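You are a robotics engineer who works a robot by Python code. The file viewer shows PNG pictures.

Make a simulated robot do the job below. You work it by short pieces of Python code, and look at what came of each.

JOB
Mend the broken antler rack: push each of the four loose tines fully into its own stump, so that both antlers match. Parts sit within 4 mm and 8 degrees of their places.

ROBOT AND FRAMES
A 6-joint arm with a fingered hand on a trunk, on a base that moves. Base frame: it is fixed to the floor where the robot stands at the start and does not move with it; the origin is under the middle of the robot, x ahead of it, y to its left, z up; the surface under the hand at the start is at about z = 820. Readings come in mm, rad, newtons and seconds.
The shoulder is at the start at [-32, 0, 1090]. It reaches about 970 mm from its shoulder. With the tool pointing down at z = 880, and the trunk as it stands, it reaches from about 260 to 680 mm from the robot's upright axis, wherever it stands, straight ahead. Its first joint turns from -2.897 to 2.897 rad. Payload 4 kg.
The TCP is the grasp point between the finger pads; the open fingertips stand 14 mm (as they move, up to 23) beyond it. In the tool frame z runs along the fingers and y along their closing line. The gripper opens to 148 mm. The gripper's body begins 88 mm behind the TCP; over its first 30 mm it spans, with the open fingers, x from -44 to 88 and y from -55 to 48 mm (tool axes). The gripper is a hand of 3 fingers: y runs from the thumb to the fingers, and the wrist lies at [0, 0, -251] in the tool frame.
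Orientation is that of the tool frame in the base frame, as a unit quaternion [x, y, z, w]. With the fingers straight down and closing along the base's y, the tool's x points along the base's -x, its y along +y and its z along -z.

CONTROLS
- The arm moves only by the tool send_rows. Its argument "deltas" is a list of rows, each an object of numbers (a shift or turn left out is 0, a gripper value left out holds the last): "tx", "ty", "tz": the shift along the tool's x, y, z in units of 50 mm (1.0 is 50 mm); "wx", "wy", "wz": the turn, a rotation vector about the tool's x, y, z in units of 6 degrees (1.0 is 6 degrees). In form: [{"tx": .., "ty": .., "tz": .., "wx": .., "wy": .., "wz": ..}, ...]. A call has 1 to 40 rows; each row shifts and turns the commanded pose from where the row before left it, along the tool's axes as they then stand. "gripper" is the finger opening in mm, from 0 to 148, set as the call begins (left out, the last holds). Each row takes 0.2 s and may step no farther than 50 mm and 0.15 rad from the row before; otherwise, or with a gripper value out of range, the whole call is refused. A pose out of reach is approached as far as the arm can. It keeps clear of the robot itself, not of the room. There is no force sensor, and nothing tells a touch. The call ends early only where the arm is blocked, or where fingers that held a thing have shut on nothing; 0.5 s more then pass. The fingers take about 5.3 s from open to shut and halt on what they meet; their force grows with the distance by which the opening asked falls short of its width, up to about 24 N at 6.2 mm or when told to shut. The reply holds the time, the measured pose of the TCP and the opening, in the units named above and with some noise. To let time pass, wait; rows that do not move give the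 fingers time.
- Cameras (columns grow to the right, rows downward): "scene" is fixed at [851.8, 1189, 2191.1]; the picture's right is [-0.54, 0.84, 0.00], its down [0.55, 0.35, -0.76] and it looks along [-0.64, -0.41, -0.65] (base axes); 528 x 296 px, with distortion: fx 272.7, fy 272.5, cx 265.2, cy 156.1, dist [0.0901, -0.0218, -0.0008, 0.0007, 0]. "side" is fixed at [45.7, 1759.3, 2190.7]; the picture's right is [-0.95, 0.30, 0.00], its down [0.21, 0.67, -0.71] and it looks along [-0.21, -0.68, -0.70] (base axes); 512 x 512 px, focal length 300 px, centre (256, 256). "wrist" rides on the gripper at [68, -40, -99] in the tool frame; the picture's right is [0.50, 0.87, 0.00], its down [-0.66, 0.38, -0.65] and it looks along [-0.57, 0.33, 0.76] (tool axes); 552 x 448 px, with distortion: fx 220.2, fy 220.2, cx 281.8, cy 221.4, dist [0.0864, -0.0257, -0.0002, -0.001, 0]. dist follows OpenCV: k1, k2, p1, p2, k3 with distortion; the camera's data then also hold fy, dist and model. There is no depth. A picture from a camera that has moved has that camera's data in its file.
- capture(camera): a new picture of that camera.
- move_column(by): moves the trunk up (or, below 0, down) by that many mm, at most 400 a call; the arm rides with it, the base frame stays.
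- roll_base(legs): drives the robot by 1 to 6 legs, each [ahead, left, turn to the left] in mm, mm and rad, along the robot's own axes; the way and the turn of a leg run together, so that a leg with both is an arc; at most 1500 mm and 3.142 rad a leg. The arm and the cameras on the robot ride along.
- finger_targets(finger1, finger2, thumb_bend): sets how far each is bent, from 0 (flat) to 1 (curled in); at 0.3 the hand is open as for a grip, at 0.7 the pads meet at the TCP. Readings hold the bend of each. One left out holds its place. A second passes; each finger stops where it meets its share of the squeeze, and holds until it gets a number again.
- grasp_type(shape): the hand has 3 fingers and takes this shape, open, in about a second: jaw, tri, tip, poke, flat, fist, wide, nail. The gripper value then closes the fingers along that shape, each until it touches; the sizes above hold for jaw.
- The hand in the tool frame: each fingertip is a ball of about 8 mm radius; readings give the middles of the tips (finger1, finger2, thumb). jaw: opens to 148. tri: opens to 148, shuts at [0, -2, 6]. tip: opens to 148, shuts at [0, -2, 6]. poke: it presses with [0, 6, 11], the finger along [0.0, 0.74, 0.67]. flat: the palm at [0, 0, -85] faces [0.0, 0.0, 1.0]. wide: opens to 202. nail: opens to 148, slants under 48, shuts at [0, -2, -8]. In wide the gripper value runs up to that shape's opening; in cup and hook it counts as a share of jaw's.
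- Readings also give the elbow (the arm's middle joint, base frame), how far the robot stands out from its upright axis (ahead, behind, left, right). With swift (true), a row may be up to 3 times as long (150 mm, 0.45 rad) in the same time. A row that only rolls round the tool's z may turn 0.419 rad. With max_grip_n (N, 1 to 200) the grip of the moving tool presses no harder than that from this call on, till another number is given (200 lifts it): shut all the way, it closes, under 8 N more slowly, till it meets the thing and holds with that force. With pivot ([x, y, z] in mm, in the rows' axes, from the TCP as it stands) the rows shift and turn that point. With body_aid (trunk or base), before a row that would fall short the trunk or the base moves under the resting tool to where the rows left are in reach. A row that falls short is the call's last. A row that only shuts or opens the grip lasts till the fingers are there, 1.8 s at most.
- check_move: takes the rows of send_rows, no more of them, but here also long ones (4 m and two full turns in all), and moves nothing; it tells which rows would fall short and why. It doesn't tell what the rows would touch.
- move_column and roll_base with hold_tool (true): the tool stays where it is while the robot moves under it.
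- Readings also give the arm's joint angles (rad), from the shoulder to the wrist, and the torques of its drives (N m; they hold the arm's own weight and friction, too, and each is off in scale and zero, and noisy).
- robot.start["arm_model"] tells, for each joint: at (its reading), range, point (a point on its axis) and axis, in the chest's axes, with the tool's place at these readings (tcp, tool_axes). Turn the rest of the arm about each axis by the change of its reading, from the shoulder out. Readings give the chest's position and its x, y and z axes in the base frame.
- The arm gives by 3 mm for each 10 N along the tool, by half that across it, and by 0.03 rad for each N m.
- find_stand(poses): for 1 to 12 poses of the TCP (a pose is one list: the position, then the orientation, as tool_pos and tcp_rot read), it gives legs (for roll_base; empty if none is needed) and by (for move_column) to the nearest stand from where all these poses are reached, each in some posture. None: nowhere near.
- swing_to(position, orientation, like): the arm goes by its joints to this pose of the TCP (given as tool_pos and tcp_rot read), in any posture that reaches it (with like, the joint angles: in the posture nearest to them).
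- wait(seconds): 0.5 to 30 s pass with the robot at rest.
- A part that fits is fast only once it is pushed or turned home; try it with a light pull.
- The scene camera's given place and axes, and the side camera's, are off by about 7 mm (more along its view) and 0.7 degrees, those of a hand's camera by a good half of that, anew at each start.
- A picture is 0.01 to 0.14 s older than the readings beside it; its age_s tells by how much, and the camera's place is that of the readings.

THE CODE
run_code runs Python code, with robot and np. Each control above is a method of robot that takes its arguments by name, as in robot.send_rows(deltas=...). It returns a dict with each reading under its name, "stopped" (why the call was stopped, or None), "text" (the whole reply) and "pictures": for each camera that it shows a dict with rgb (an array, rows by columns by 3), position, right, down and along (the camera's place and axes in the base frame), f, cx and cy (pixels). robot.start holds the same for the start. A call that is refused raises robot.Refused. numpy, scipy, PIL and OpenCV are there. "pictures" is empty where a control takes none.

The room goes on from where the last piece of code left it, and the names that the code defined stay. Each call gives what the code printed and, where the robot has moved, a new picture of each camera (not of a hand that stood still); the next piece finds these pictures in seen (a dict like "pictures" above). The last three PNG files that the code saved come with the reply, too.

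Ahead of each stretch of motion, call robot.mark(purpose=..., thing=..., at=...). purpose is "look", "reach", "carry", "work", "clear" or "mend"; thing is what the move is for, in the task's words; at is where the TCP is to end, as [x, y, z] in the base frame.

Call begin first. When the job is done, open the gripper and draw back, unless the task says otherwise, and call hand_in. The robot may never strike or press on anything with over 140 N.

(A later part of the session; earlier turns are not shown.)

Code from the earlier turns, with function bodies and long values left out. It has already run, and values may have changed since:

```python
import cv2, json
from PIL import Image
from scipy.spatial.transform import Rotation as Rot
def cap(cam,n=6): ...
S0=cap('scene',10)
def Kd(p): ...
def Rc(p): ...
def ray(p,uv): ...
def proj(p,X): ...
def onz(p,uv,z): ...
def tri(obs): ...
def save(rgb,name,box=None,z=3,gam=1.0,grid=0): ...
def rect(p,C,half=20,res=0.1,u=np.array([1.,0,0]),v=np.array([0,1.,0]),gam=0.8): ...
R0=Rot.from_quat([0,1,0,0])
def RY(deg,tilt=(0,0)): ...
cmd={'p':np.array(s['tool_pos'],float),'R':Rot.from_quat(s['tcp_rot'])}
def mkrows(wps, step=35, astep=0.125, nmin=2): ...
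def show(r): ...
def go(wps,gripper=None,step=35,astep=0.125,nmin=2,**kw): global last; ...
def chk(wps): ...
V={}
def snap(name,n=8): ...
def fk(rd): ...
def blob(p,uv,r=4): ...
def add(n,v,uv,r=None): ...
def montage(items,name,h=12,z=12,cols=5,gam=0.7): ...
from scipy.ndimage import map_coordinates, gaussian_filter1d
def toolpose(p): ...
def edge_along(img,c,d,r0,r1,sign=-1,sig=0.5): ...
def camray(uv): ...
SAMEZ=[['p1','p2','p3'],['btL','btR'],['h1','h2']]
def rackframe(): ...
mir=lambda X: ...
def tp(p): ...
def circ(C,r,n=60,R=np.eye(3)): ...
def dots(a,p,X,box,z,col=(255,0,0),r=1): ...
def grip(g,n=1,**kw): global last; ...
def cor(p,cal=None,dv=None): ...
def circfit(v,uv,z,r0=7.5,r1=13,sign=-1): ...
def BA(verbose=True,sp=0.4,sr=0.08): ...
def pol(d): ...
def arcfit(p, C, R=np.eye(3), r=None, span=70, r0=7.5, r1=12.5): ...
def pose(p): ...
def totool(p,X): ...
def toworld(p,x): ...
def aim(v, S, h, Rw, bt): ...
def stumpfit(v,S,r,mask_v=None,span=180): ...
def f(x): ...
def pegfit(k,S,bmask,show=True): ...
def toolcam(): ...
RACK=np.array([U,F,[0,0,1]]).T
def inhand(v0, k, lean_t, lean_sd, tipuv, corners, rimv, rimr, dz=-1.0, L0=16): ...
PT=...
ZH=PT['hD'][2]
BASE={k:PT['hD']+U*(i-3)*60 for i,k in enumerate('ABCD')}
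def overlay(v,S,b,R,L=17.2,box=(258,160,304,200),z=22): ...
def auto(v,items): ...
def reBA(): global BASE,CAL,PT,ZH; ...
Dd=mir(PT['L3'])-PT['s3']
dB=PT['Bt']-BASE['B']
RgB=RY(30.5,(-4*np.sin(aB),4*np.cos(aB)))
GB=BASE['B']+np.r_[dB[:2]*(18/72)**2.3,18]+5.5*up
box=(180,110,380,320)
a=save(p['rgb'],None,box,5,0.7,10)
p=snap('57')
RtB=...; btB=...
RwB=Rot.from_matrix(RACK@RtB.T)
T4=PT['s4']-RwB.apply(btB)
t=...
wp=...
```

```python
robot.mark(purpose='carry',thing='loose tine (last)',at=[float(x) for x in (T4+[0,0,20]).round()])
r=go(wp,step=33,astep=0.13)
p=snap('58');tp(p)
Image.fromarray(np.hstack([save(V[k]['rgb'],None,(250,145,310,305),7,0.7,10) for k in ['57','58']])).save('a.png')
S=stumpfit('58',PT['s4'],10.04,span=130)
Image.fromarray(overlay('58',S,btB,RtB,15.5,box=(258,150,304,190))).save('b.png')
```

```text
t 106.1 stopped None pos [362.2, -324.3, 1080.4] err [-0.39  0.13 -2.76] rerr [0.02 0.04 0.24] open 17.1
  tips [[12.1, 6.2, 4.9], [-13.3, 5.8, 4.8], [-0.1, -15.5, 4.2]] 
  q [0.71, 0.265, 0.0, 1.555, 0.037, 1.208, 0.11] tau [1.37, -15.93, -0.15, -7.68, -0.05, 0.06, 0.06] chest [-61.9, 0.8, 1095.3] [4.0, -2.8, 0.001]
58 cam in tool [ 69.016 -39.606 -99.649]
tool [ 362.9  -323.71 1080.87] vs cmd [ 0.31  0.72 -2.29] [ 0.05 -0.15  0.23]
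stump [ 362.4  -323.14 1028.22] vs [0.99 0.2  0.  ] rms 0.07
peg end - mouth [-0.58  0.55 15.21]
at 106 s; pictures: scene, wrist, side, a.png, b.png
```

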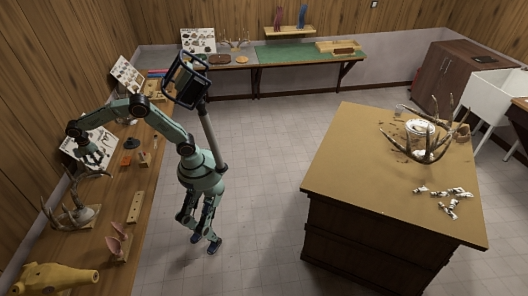

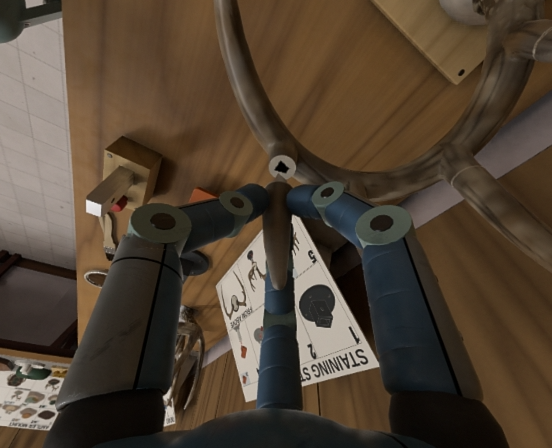

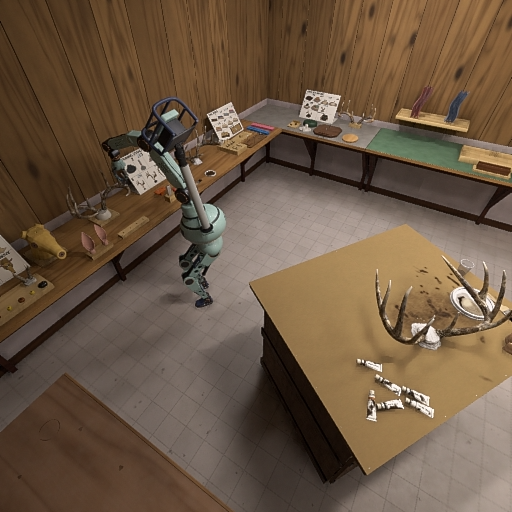

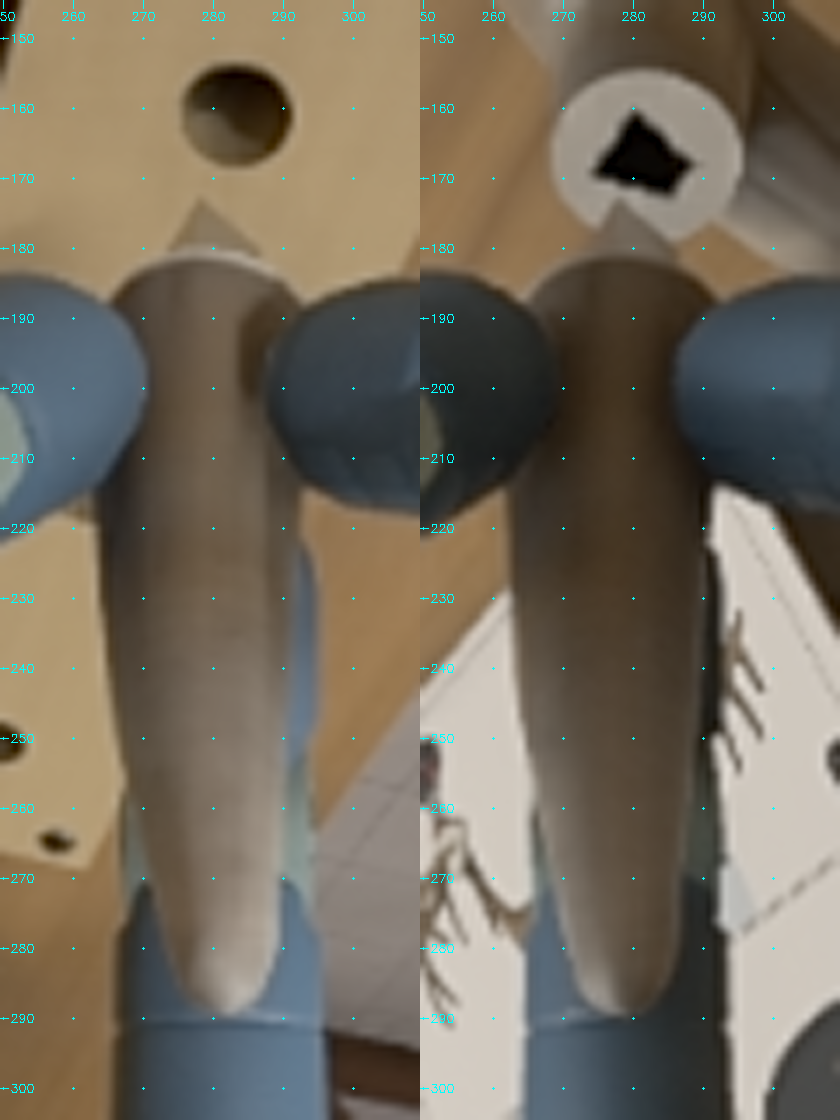

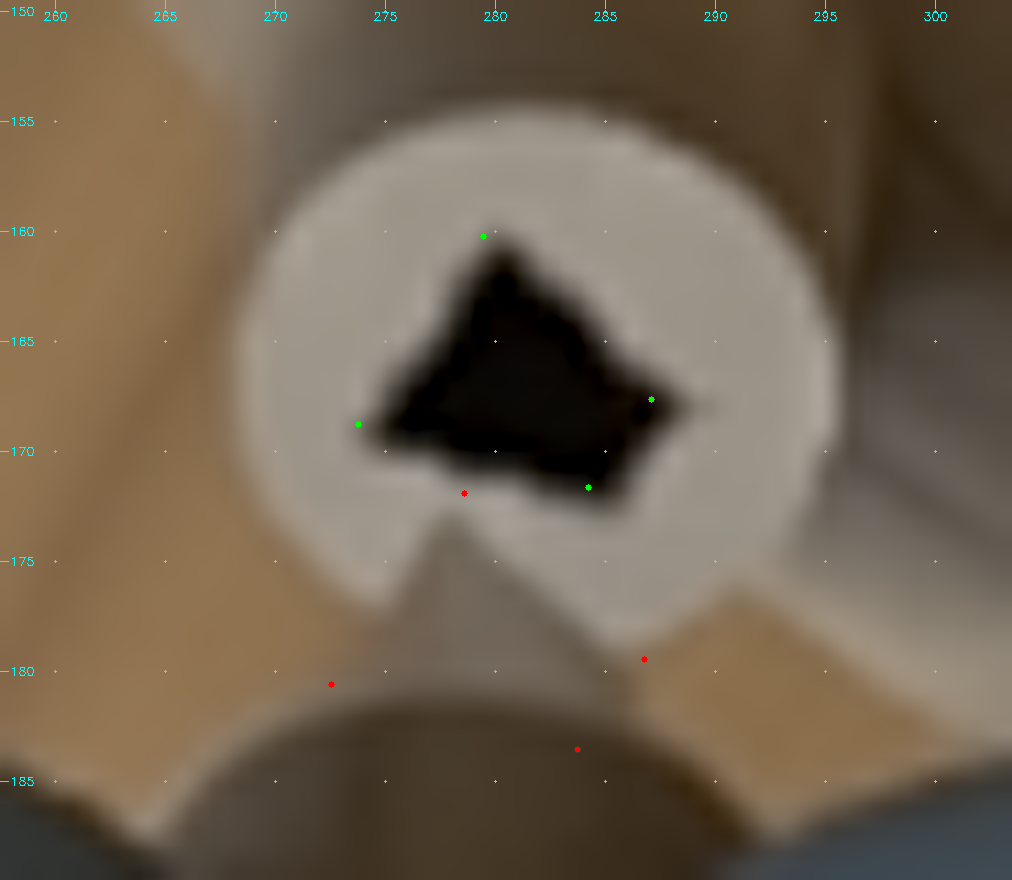

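```python
btB,RtB=inhand('55','B',56.5,3.5,(279.0,284.3),[((4.1,3.6),(277.8,172.1)),((2,-4.2),(286.3,179.8)),((-3.4,3.6),(273.1,180))],179.7,9.9)
RwB=Rot.from_matrix(RACK@RtB.T); print(btB,(RwB*R0.inv()).as_euler('zyx',degrees=True))
T4=PT['s4']-RwB.apply(btB)
w=aim('58',S,19.5,RwB,btB); q=0.7*w[0]+0.3*(T4+[0.8,-0.6,20.5]); print(w[0],T4,q)
r=go([(q,RwB)],step=5)
p=snap('59');tp(p)
S=stumpfit('59',PT['s4'],10.04,span=95)
Image.fromarray(overlay('59',S,btB,RtB,15.3,box=(258,150,304,190))).save('b.png')
```

```text
x [ 1.07 -0.53 -0.78  0.51  0.99  0.97 53.84 15.53] sd [0.4 0.2 0.7 0.6 0.4 2.  2.3 0.5] res [-0.  -0.1  1.   0.1  0.3 -0.6 -1.3  0.4  0.3  0.3  0.4 -0.8 -0.3  0.7 -0.4]
[ 0.953 -1.841 22.062] [-138.338    3.565   -2.699]
[ 363.97  -324.834 1072.067] [ 363.294 -324.315 1050.275] [ 364.007 -324.859 1071.679]
t 107.2 stopped None pos [362.8, -323.0, 1070.0] err [-1.21  1.86 -1.68] rerr [0.15 0.25 0.03] open 17.2
  tips [[12.1, 6.2, 4.9], [-13.3, 5.8, 4.8], [-0.1, -15.5, 4.2]] 
  q [0.702, 0.281, 0.0, 1.557, 0.03, 1.201, 0.136] tau [2.0, -16.7, -0.16, -7.56, -0.05, 0.03, -0.01] chest [-61.7, 0.5, 1095.3] [4.0, -2.8, 0.001]
59 cam in tool [  68.071  -38.973 -100.292]
tool [ 363.19 -323.43 1071.14] vs cmd [-0.81  1.43 -0.54] [0.24 0.17 0.09]
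stump [ 361.08 -323.12 1028.22] vs [-0.33  0.22  0.  ] rms 0.06
peg end - mouth [0.12 0.81 5.57]
at 107 s; pictures: scene, wrist, side, b.png
```

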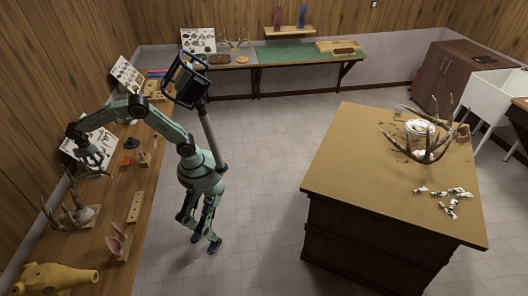

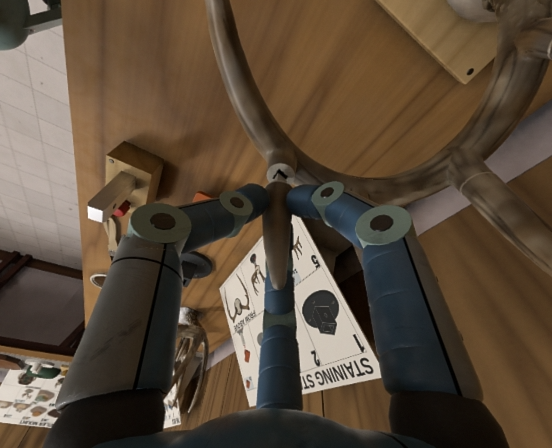

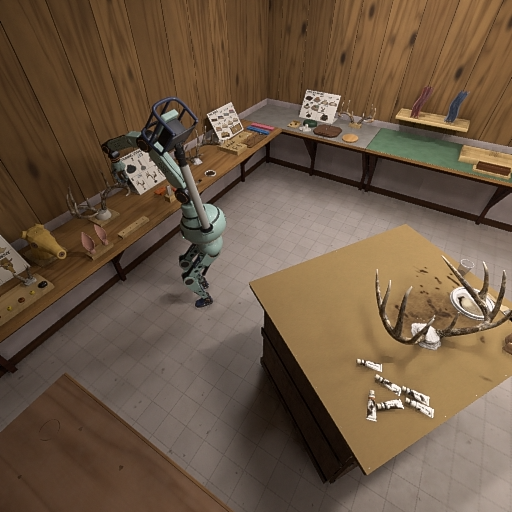

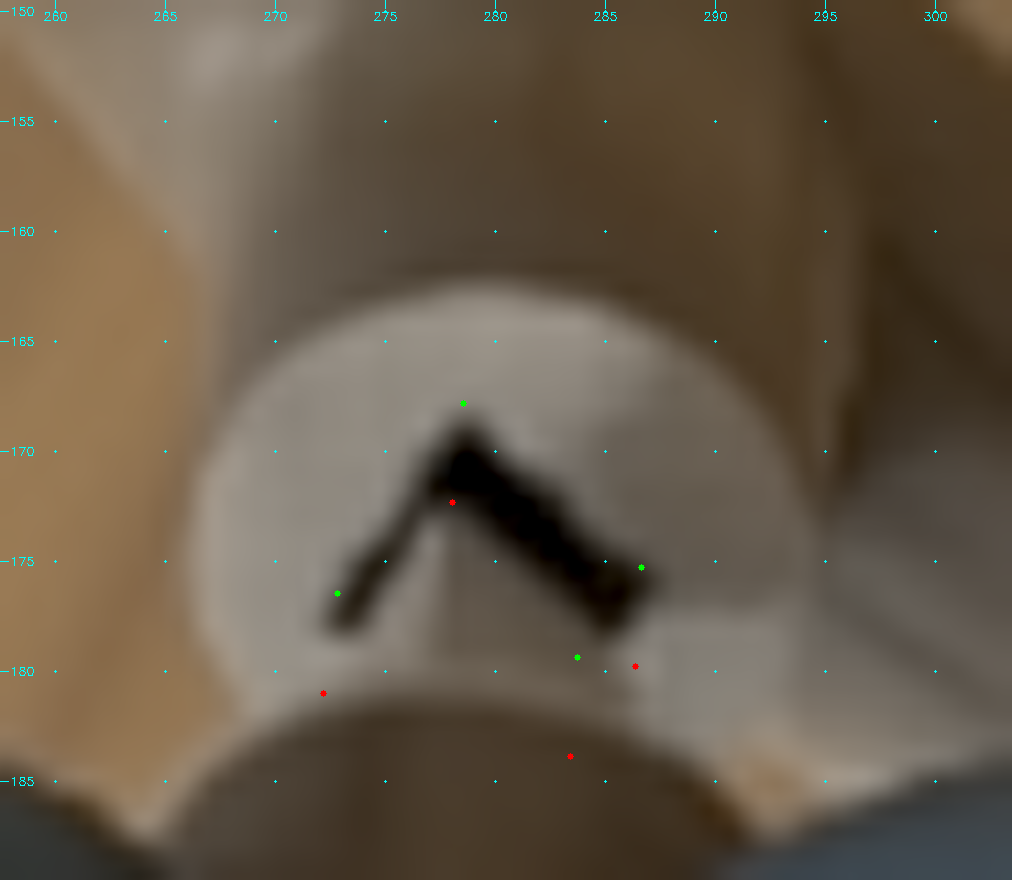

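```python
robot.mark(purpose='work',thing='loose tine (last) into its stump',at=[float(x) for x in T4.round()])
r=go([(cmd['p']+[0,-0.7,-3],cmd['R']),(cmd['p']+[0,-0.7,-11],cmd['R'])],step=2.5)
p=snap('60');t,_=tp(p);ks=['59','60']
if r['joint torques'][1]<-15 and t[2]-cmd['p'][2]<2:
    r=go([([cmd['p'][0],cmd['p'][1],T4[2]-9.5],cmd['R'])],step=4)
    p=snap('61');tp(p);ks.append('61')
print(toworld(p,btB)-PT['s4'])
Image.fromarray(np.hstack([save(V[k]['rgb'],None,(250,145,310,305),7,0.7,10) for k in ks])).save('a.png')
```

```text
t 108.5 stopped None pos [362.8, -324.8, 1059.3] err [-1.21  0.76 -1.38] rerr [0.15 0.25 0.14] open 17.0
  tips [[12.1, 6.2, 4.9], [-13.3, 5.8, 4.8], [-0.1, -15.5, 4.2]] 
  q [0.7, 0.291, 0.0, 1.576, 0.03, 1.171, 0.138] tau [1.61, -16.51, -0.14, -7.05, -0.02, 0.01, 0.04] chest [-61.8, 0.6, 1095.3] [4.0, -2.8, 0.001]
60 cam in tool [ 68.857 -40.138 -99.332]
tool [ 362.93 -324.05 1059.58] vs cmd [-1.08  1.51 -1.1 ] [0.11 0.1  0.11]
t 110.0 stopped None pos [363.6, -325.3, 1048.2] err [-0.41  0.26  7.43] rerr [-0.16 -0.23  0.16] open 18.2
  tips [[11.3, 7.2, 4.4], [-13.3, 5.8, 4.8], [-0.1, -15.5, 4.2]] 
  q [0.7, 0.298, 0.0, 1.6, 0.03, 1.134, 0.138] tau [1.3, -7.43, -0.12, -0.41, -0.04, 0.44, 0.02] chest [-62.2, 1.2, 1095.4] [4.0, -2.8, 0.001]
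61 cam in tool [ 69.774 -41.159 -99.671]
tool [ 363.41 -322.97 1048.69] vs cmd [-0.6   2.59  7.91] [-0.09 -0.21  0.09]
[ 0.192  1.314 -1.597]
at 110 s; pictures: scene, wrist, side, a.png
```

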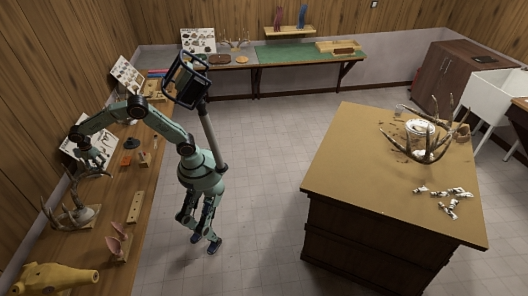

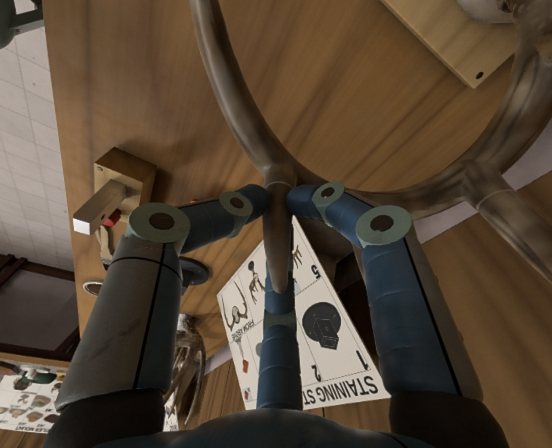

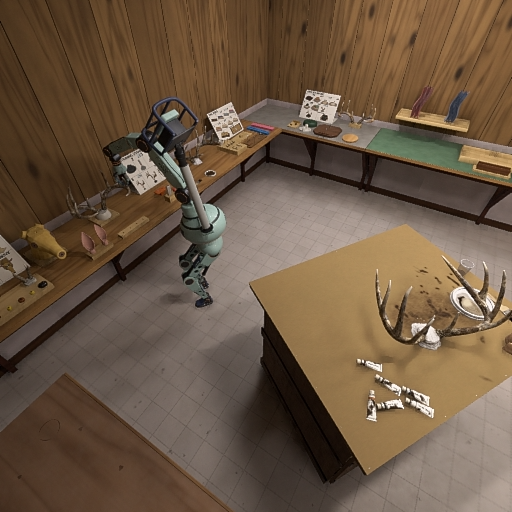

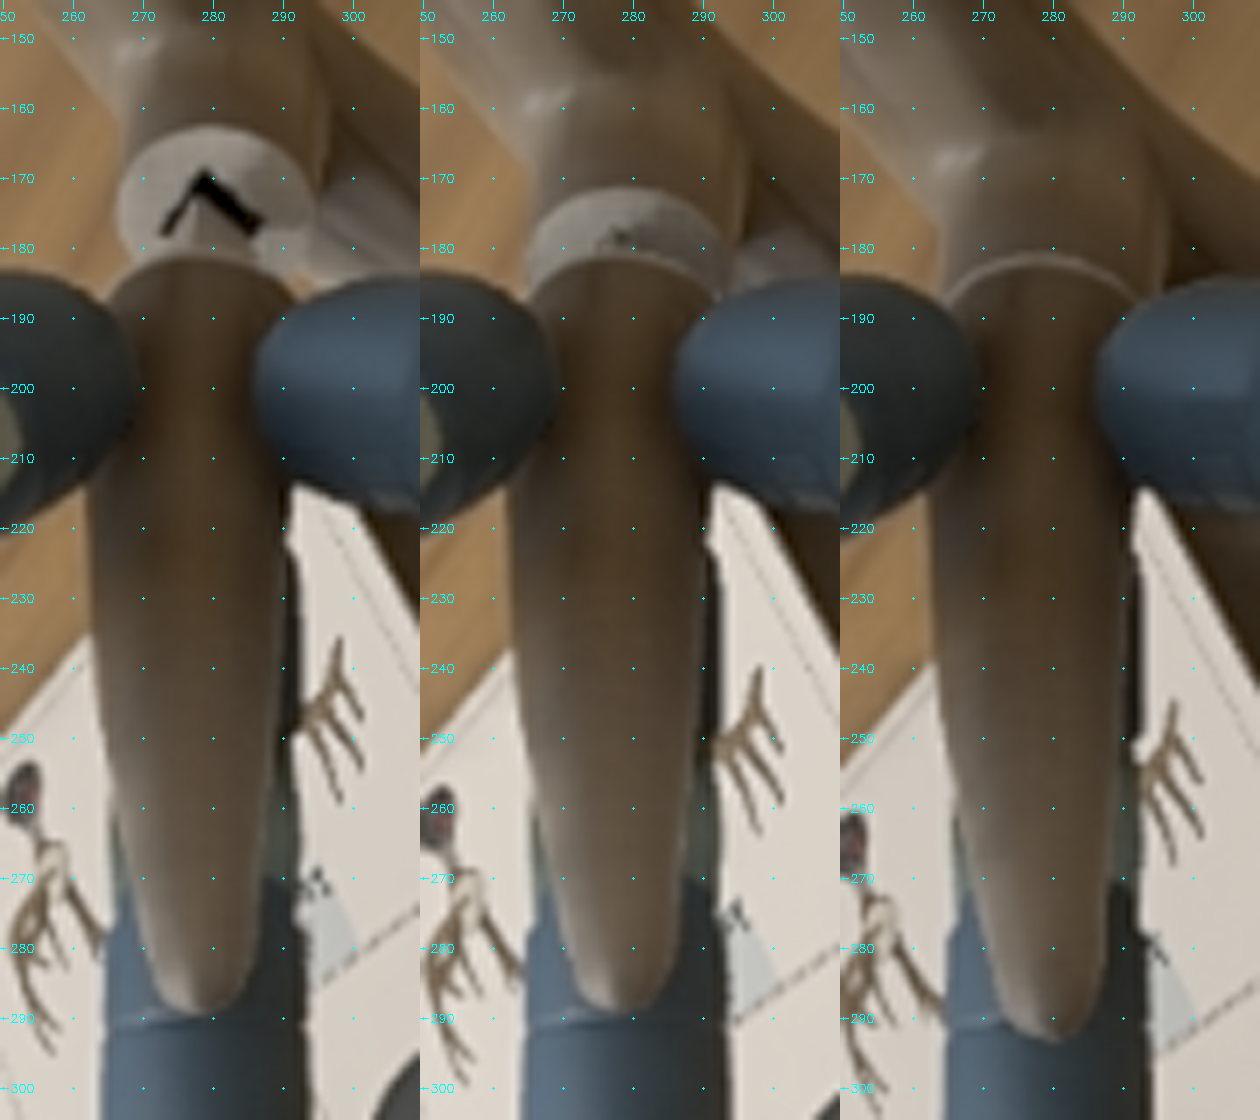

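```python
robot.mark(purpose='clear',thing='mended antler rack',at=[465,-140,1280])
r=go([(cmd['p']+[0,0,8],cmd['R'])],step=8)
r=grip(37)
p=snap('62');tp(p)
Ld=np.array([np.cos(np.radians(55)),np.sin(np.radians(55)),0]); c0=cmd['p'].copy()
r=go([(c0+Ld*4+[0,0,30],cmd['R']),(c0+Ld*12+[0,0,60],cmd['R']),(c0+Ld*18+[-3,3,105],cmd['R'])],step=26)
p=snap('63');tp(p)
r=go([([400,-255,1230],RY(-118)),([465,-140,1280],RY(-80))],gripper=148,step=25,astep=0.085)
p=snap('64');tp(p)
Image.fromarray(np.hstack([save(V[k]['rgb'],None,(240,100,320,310),6,0.7,10) for k in ['62','63']])).save('a.png')
save(p['rgb'],'w.png',None,2.5,0.75,20)
```

```text
t 110.8 stopped None pos [363.2, -323.7, 1049.8] err [-0.81  1.86  1.03] rerr [-0.03  0.06  0.04] open 17.9
  tips [[11.3, 7.2, 4.4], [-10.9, 7.3, 5.0], [-0.1, -15.5, 4.2]] 
  q [0.698, 0.298, 0.0, 1.595, 0.03, 1.143, 0.138] tau [1.55, -14.67, -0.12, -6.46, -0.03, 0.27, 0.02] chest [-62.0, 0.8, 1095.2] [4.0, -2.8, 0.001]
t 112.0 stopped None pos [363.0, -323.7, 1049.0] err [-1.01  1.86  0.23] rerr [0.04 0.21 0.04] open 37.1
  tips [[22.9, 14.3, 5.4], [-22.8, 12.8, 6.5], [0.0, -27.8, 6.0]] 
  q [0.698, 0.3, 0.0, 1.597, 0.03, 1.141, 0.138] tau [1.83, -16.7, -0.09, -7.3, -0.09, 0.01, 0.02] chest [-61.8, 0.7, 1095.3] [4.0, -2.8, 0.001]
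62 cam in tool [ 66.933 -38.354 -98.927]
tool [ 362.72 -325.28 1048.8 ] vs cmd [-1.29  0.28  0.02] [0.18 0.14 0.  ]
t 113.5 stopped None pos [370.2, -305.3, 1152.3] err [-1.13  2.51 -1.47] rerr [-0.03  0.06  0.04] open 36.5
  tips [[23.4, 13.5, 5.9], [-22.8, 12.8, 6.5], [0.6, -26.5, 6.1]] 
  q [0.681, 0.223, 0.0, 1.401, 0.024, 1.412, 0.166] tau [1.09, -15.87, -0.11, -7.2, -0.08, 0.1, 0.07] chest [-61.8, 0.7, 1095.3] [4.0, -2.8, 0.001]
63 cam in tool [ 68.966 -39.852 -99.389]
tool [ 370.58 -304.54 1152.5 ] vs cmd [-0.75  3.27 -1.27] [0.07 0.04 0.15]
t 116.7 stopped None pos [465.5, -139.5, 1276.3] err [ 0.5  0.5 -3.7] rerr [-0.1   0.24 -0.02] open 148.2
  tips [[70.5, 41.9, 6.2], [-71.4, 41.2, 7.1], [0.0, -81.8, 6.2]] 
  q [0.319, 0.265, 0.0, 0.935, 0.049, 1.789, -0.48] tau [1.49, -16.86, -0.11, -6.87, 0.03, -0.07, 0.08] chest [-61.7, 0.7, 1095.3] [4.0, -2.8, 0.001]
64 cam in tool [ 68.666 -40.419 -98.797]
tool [ 464.67 -139.34 1276.13] vs cmd [-0.33  0.66 -3.87] [-0.11  0.22  0.06]
at 117 s; pictures: scene, wrist, side, a.png, w.png
```

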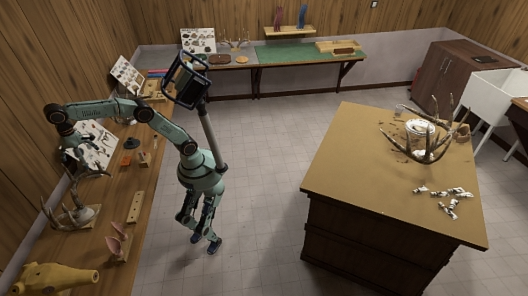

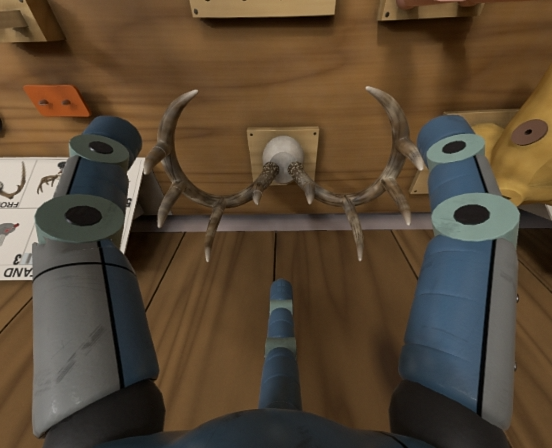

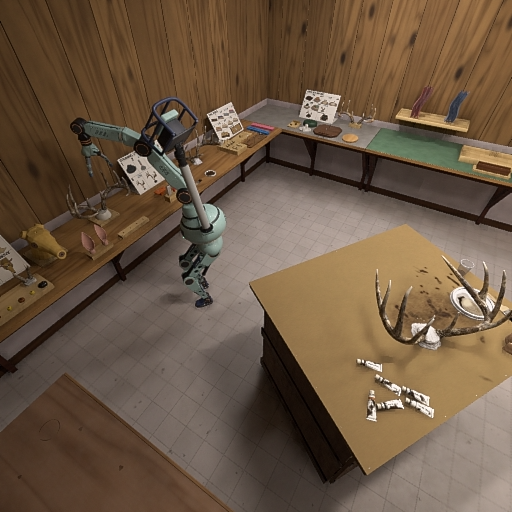

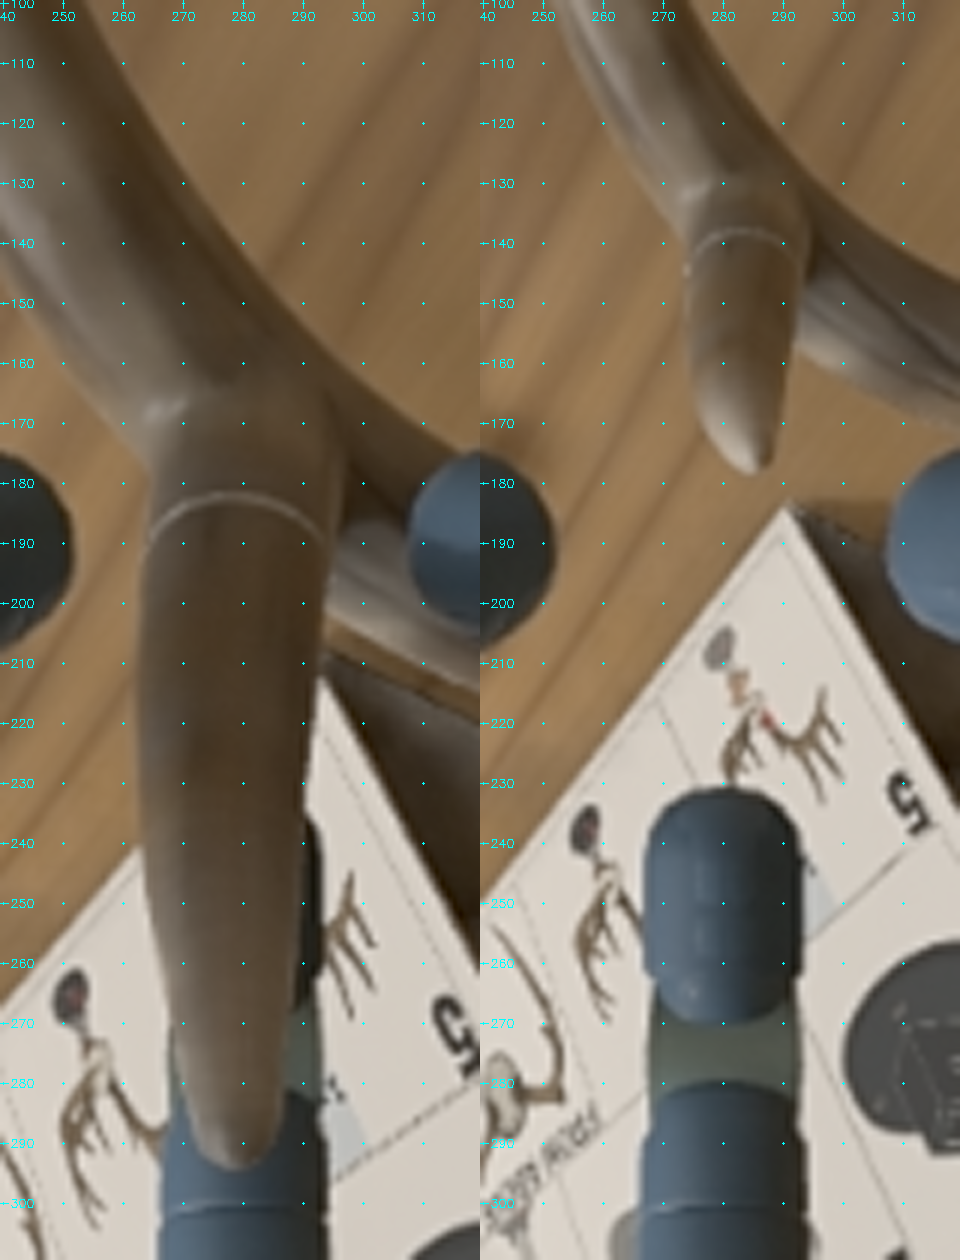

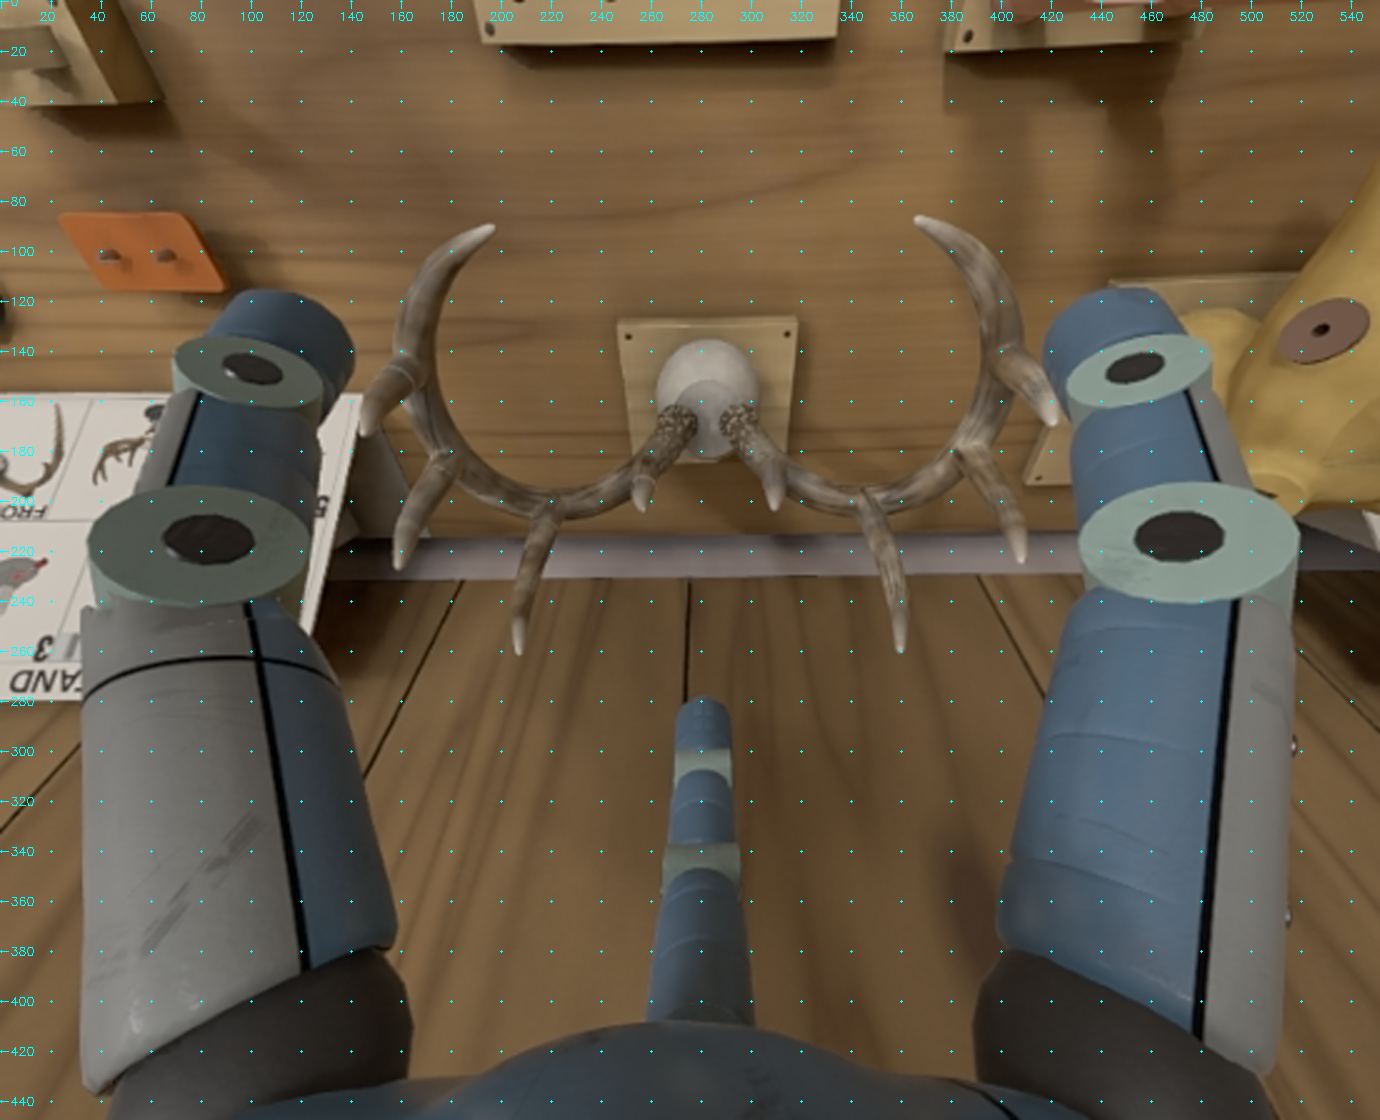

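```python
auto('64',[('p1',2.8),('p2',2.8),('h1',4.5)])
new=[('btR','64',(195.7,90.8)),('btL','64',(366.7,87.2)),('L4','64',(421,167.5)),('L3','64',(407.9,222.3)),('L2','64',(359.6,258.6)),('L1','64',(309.4,202.2)),
('R4','64',(145.5,171.9)),('R3','64',(159,225.2)),('R2','64',(207,259.4)),('R1','64',(256.4,202.5)),
('R4','63',(285.2,175)),('R4','62',(278.8,289.2)),('R2','53',(272.4,185.4)),('R2','52',(320.3,386.8)),('R3','53',(167,95.5)),('R3','30',(280.8,166.8)),('R3','29',(286.6,362)),('R1','42',(292,254.8)),('R1','43',(280.2,184.6)),('L1','53',(454,90.7)),('R1','53',(344,97.5)),('L1','44',(322.1,364.7))]
for n,v,uv in new: add(n,v,uv)
montage([(n+' '+v,v,uv) for n,v,uv in new],'m.png',10,12,6)
for v,it in [('43',[('p1',5.5),('p2',4.5),('s2',0)]),('42',[('p1',7),('p2',5.5),('p4',4)]),('53',[('p3',4.2)]),('62',[('p4',6)]),('63',[('p4',5)]),('52',[('p3',5.5)]),('29',[('s2',0),('s4',0)])]:
    try: auto(v,it)
    except Exception as ex: print(v,ex)
reBA(); U,F,U0=rackframe()
for n in '1234': print(n,'tip - mirror',(PT['R'+n]-mir(PT['L'+n])).round(1),'placed',pol(PT['R'+n]-PT['s'+n]),'twin',pol(mir(PT['L'+n])-PT['s'+n]))
S9=cap('scene',8)
Image.fromarray(np.hstack([save(x['rgb'],None,(10,100,180,296),4,0.7) for x in (S0,S9)])).save('s.png')
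```

```text
43 circle [ 493.13 -382.38 1016.2 ] r 10.79 rms 0.14
29 circle [ 495.1  -382.86 1016.2 ] r 11.03 rms 0.12
29 circle [ 361.   -323.8  1028.22] r 10.16 rms 0.07
cal [ 2.29   0.28   3.121 -0.312 -0.182  0.196] sd [0.249 0.203 0.933 0.043 0.054 0.046] fing [ 0.92   0.74  -0.651  1.216 -0.328  0.688 -0.195] 0.14077154590437213
h2 [443.73  10.49 846.76] [0.4 0.3 1. ] {'55': [0.4, -0.7]}
p3 [ 677.43 -272.78  840.98] [0.5 0.5 1.1] {'1': [0.8, 0.0]}
btR [ 367.49 -209.51 1013.16] [0.3 0.4 1.2] {'64': [0.5, -0.5]}
hD [437.95 -18.15 846.17] [0.4 0.3 1. ] {'55': [-0.5, 0.3]}
R3 [ 417.68 -358.61 1133.87] [0.4 0.5 1. ] {'64': [0.1, 0.6], '30': [-0.8, 0.2], '29': [0.6, -0.3]}
R1 [ 540.02 -308.72 1023.5 ] [0.6 0.4 1.3] {'64': [-0.2, 0.6]}
rack ang 40.76392502592377 [np.float64(260.1719053303867), np.float64(260.20784319254045)]
1 tip - mirror [-1.4 -0.4  1.3] placed (8.5, 110.3, 45.5) twin (8.5, 100.5, 44.1)
2 tip - mirror [-0.9 -0.5 -0.7] placed (25.9, 81.7, 140.4) twin (26.6, 80.0, 141.1)
3 tip - mirror [ 0.  -2.5 -1.3] placed (20.2, 64.4, 104.4) twin (22.5, 67.2, 105.8)
4 tip - mirror [ 0.4  0.  -0.1] placed (15.0, 56.8, 72.4) twin (14.8, 58.0, 72.5)
at 117 s; pictures: m.png, s.png
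```

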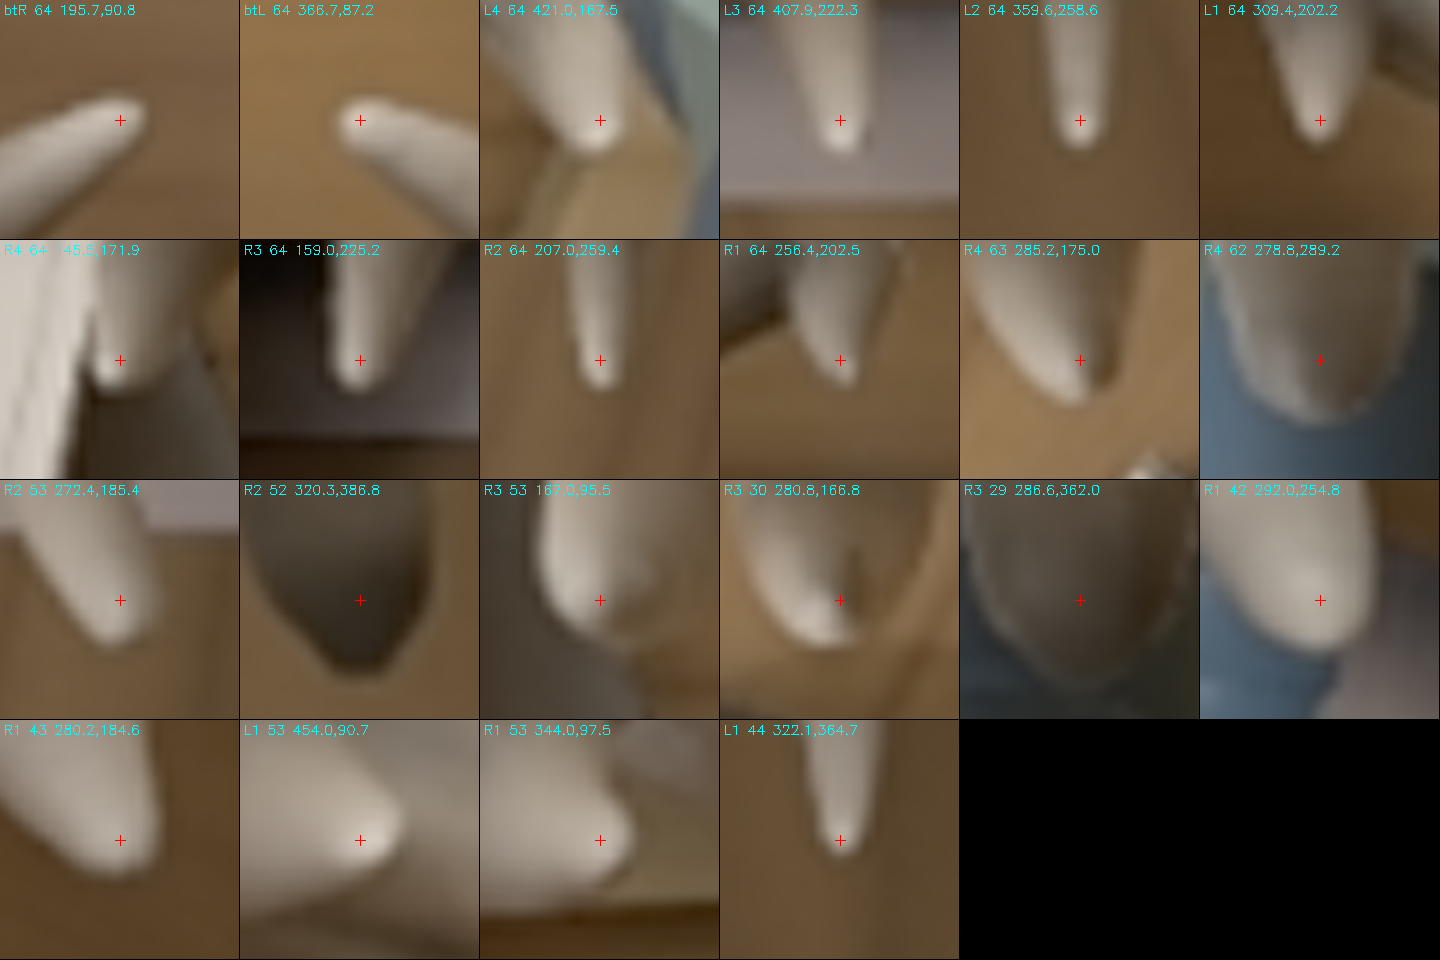

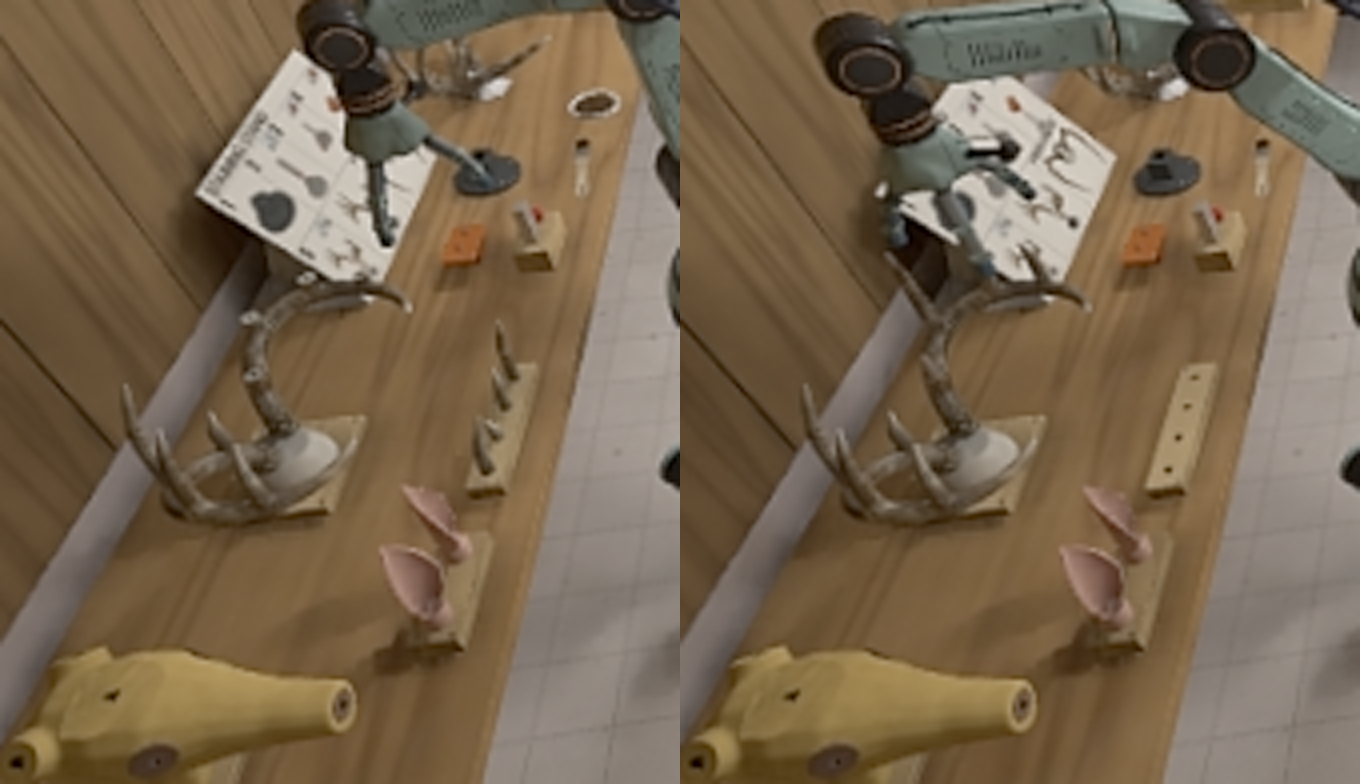

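```python
ims=[]
for k in ['36','37','38']:
    S=stumpfit(k,PT['s1'],9.9,span=75); q=cor(V[k]); ims.append(rect(q,S,9,0.04,U,F))
    us=np.linspace(-1.0 if k=='36' else -2.3,3,12); ws=np.linspace(1.8,6,85); wd=[];ce=[]
    for u_ in us:
        uv=proj(q,S+u_*U+np.outer(ws,F)); g=map_coordinates(q['rgb'].mean(2),[uv[:,1],uv[:,0]],order=1)
        bg=np.linspace(g[:6].mean(),g[-6:].mean(),len(g)); d=1-g/bg; wd.append(d.sum()*0.05); ce.append((np.clip(d,0,1)*ws).sum()/np.clip(d,0,1).sum())
    print(k,'gap',np.round(wd,2),'wedge deg',np.degrees(np.polyfit(us,wd,1)[0]).round(1),'centre slope',np.degrees(np.polyfit(us,ce,1)[0]).round(1))
Image.fromarray(np.hstack(ims)).save('a.png')
ims=[]
for k,C,a0 in [('32',BASE['C'],-61.5),('42',PT['s1'],0),('52',PT['s1'],0),('43',PT['s1'],0)]:
    q=cor(V[k]); an=np.radians(np.linspace(80,230,900)+a0); h=np.linspace(14,-14,200); A_,H_=np.meshgrid(an,h); r_=9.7-0.07*np.clip(H_,0,None)
    uv=proj(q,(C+np.stack([r_*np.cos(A_),r_*np.sin(A_),H_],-1)).reshape(-1,3)).astype(np.float32).reshape(200,900,2)
    im=cv2.remap(q['rgb'].astype(np.float32),uv[...,0],uv[...,1],cv2.INTER_CUBIC); im=np.clip((im-np.median(im))*3.2+125,0,255).astype(np.uint8).copy()
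    for d in range(0,900,60): cv2.line(im,(d,0),(d,8),(0,255,255),1)
    ims.append(im)
Image.fromarray(np.vstack(ims)).save('b.png')
```

```text
stump [ 542.05 -315.93  978.03] vs [-0.93  0.79  0.  ] rms 0.12
36 gap [0.51 0.66 0.68 0.72 0.75 0.81 0.82 0.83 0.82 0.81 0.81 0.81] wedge deg 3.5 centre slope 1.7
stump [ 542.37 -318.18  978.03] vs [-0.6  -1.47  0.  ] rms 0.13
37 gap [0.99 1.02 1.1  1.26 1.28 1.33 1.37 1.27 1.26 1.25 1.19 1.17] wedge deg 1.9 centre slope -0.2
stump [ 542.04 -316.89  978.03] vs [-0.93 -0.17  0.  ] rms 0.13
38 gap [0.47 0.51 0.56 0.64 0.65 0.71 0.91 0.98 0.88 0.77 0.82 0.8 ] wedge deg 4.3 centre slope -0.2
at 117 s; pictures: a.png, b.png
```

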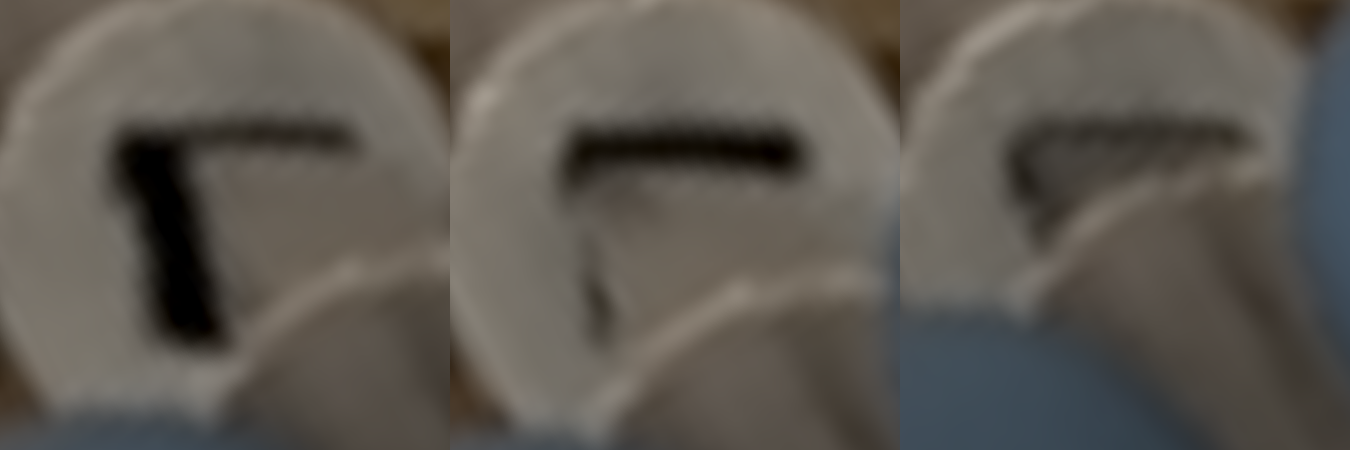

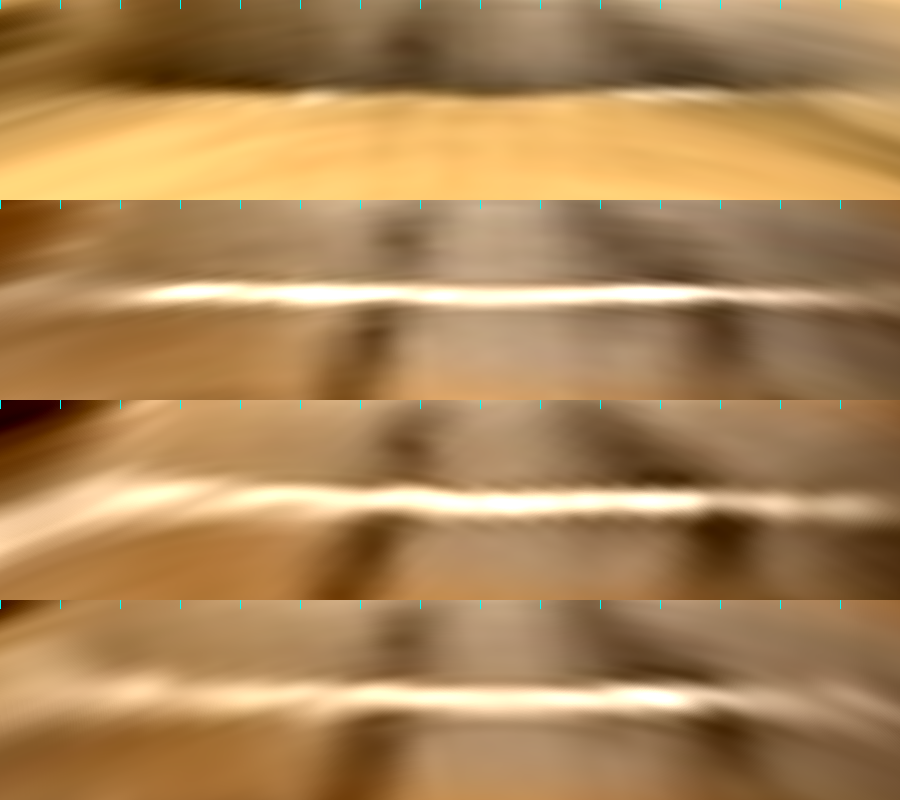

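Request:
hand_in()

```text
Handed in.
```

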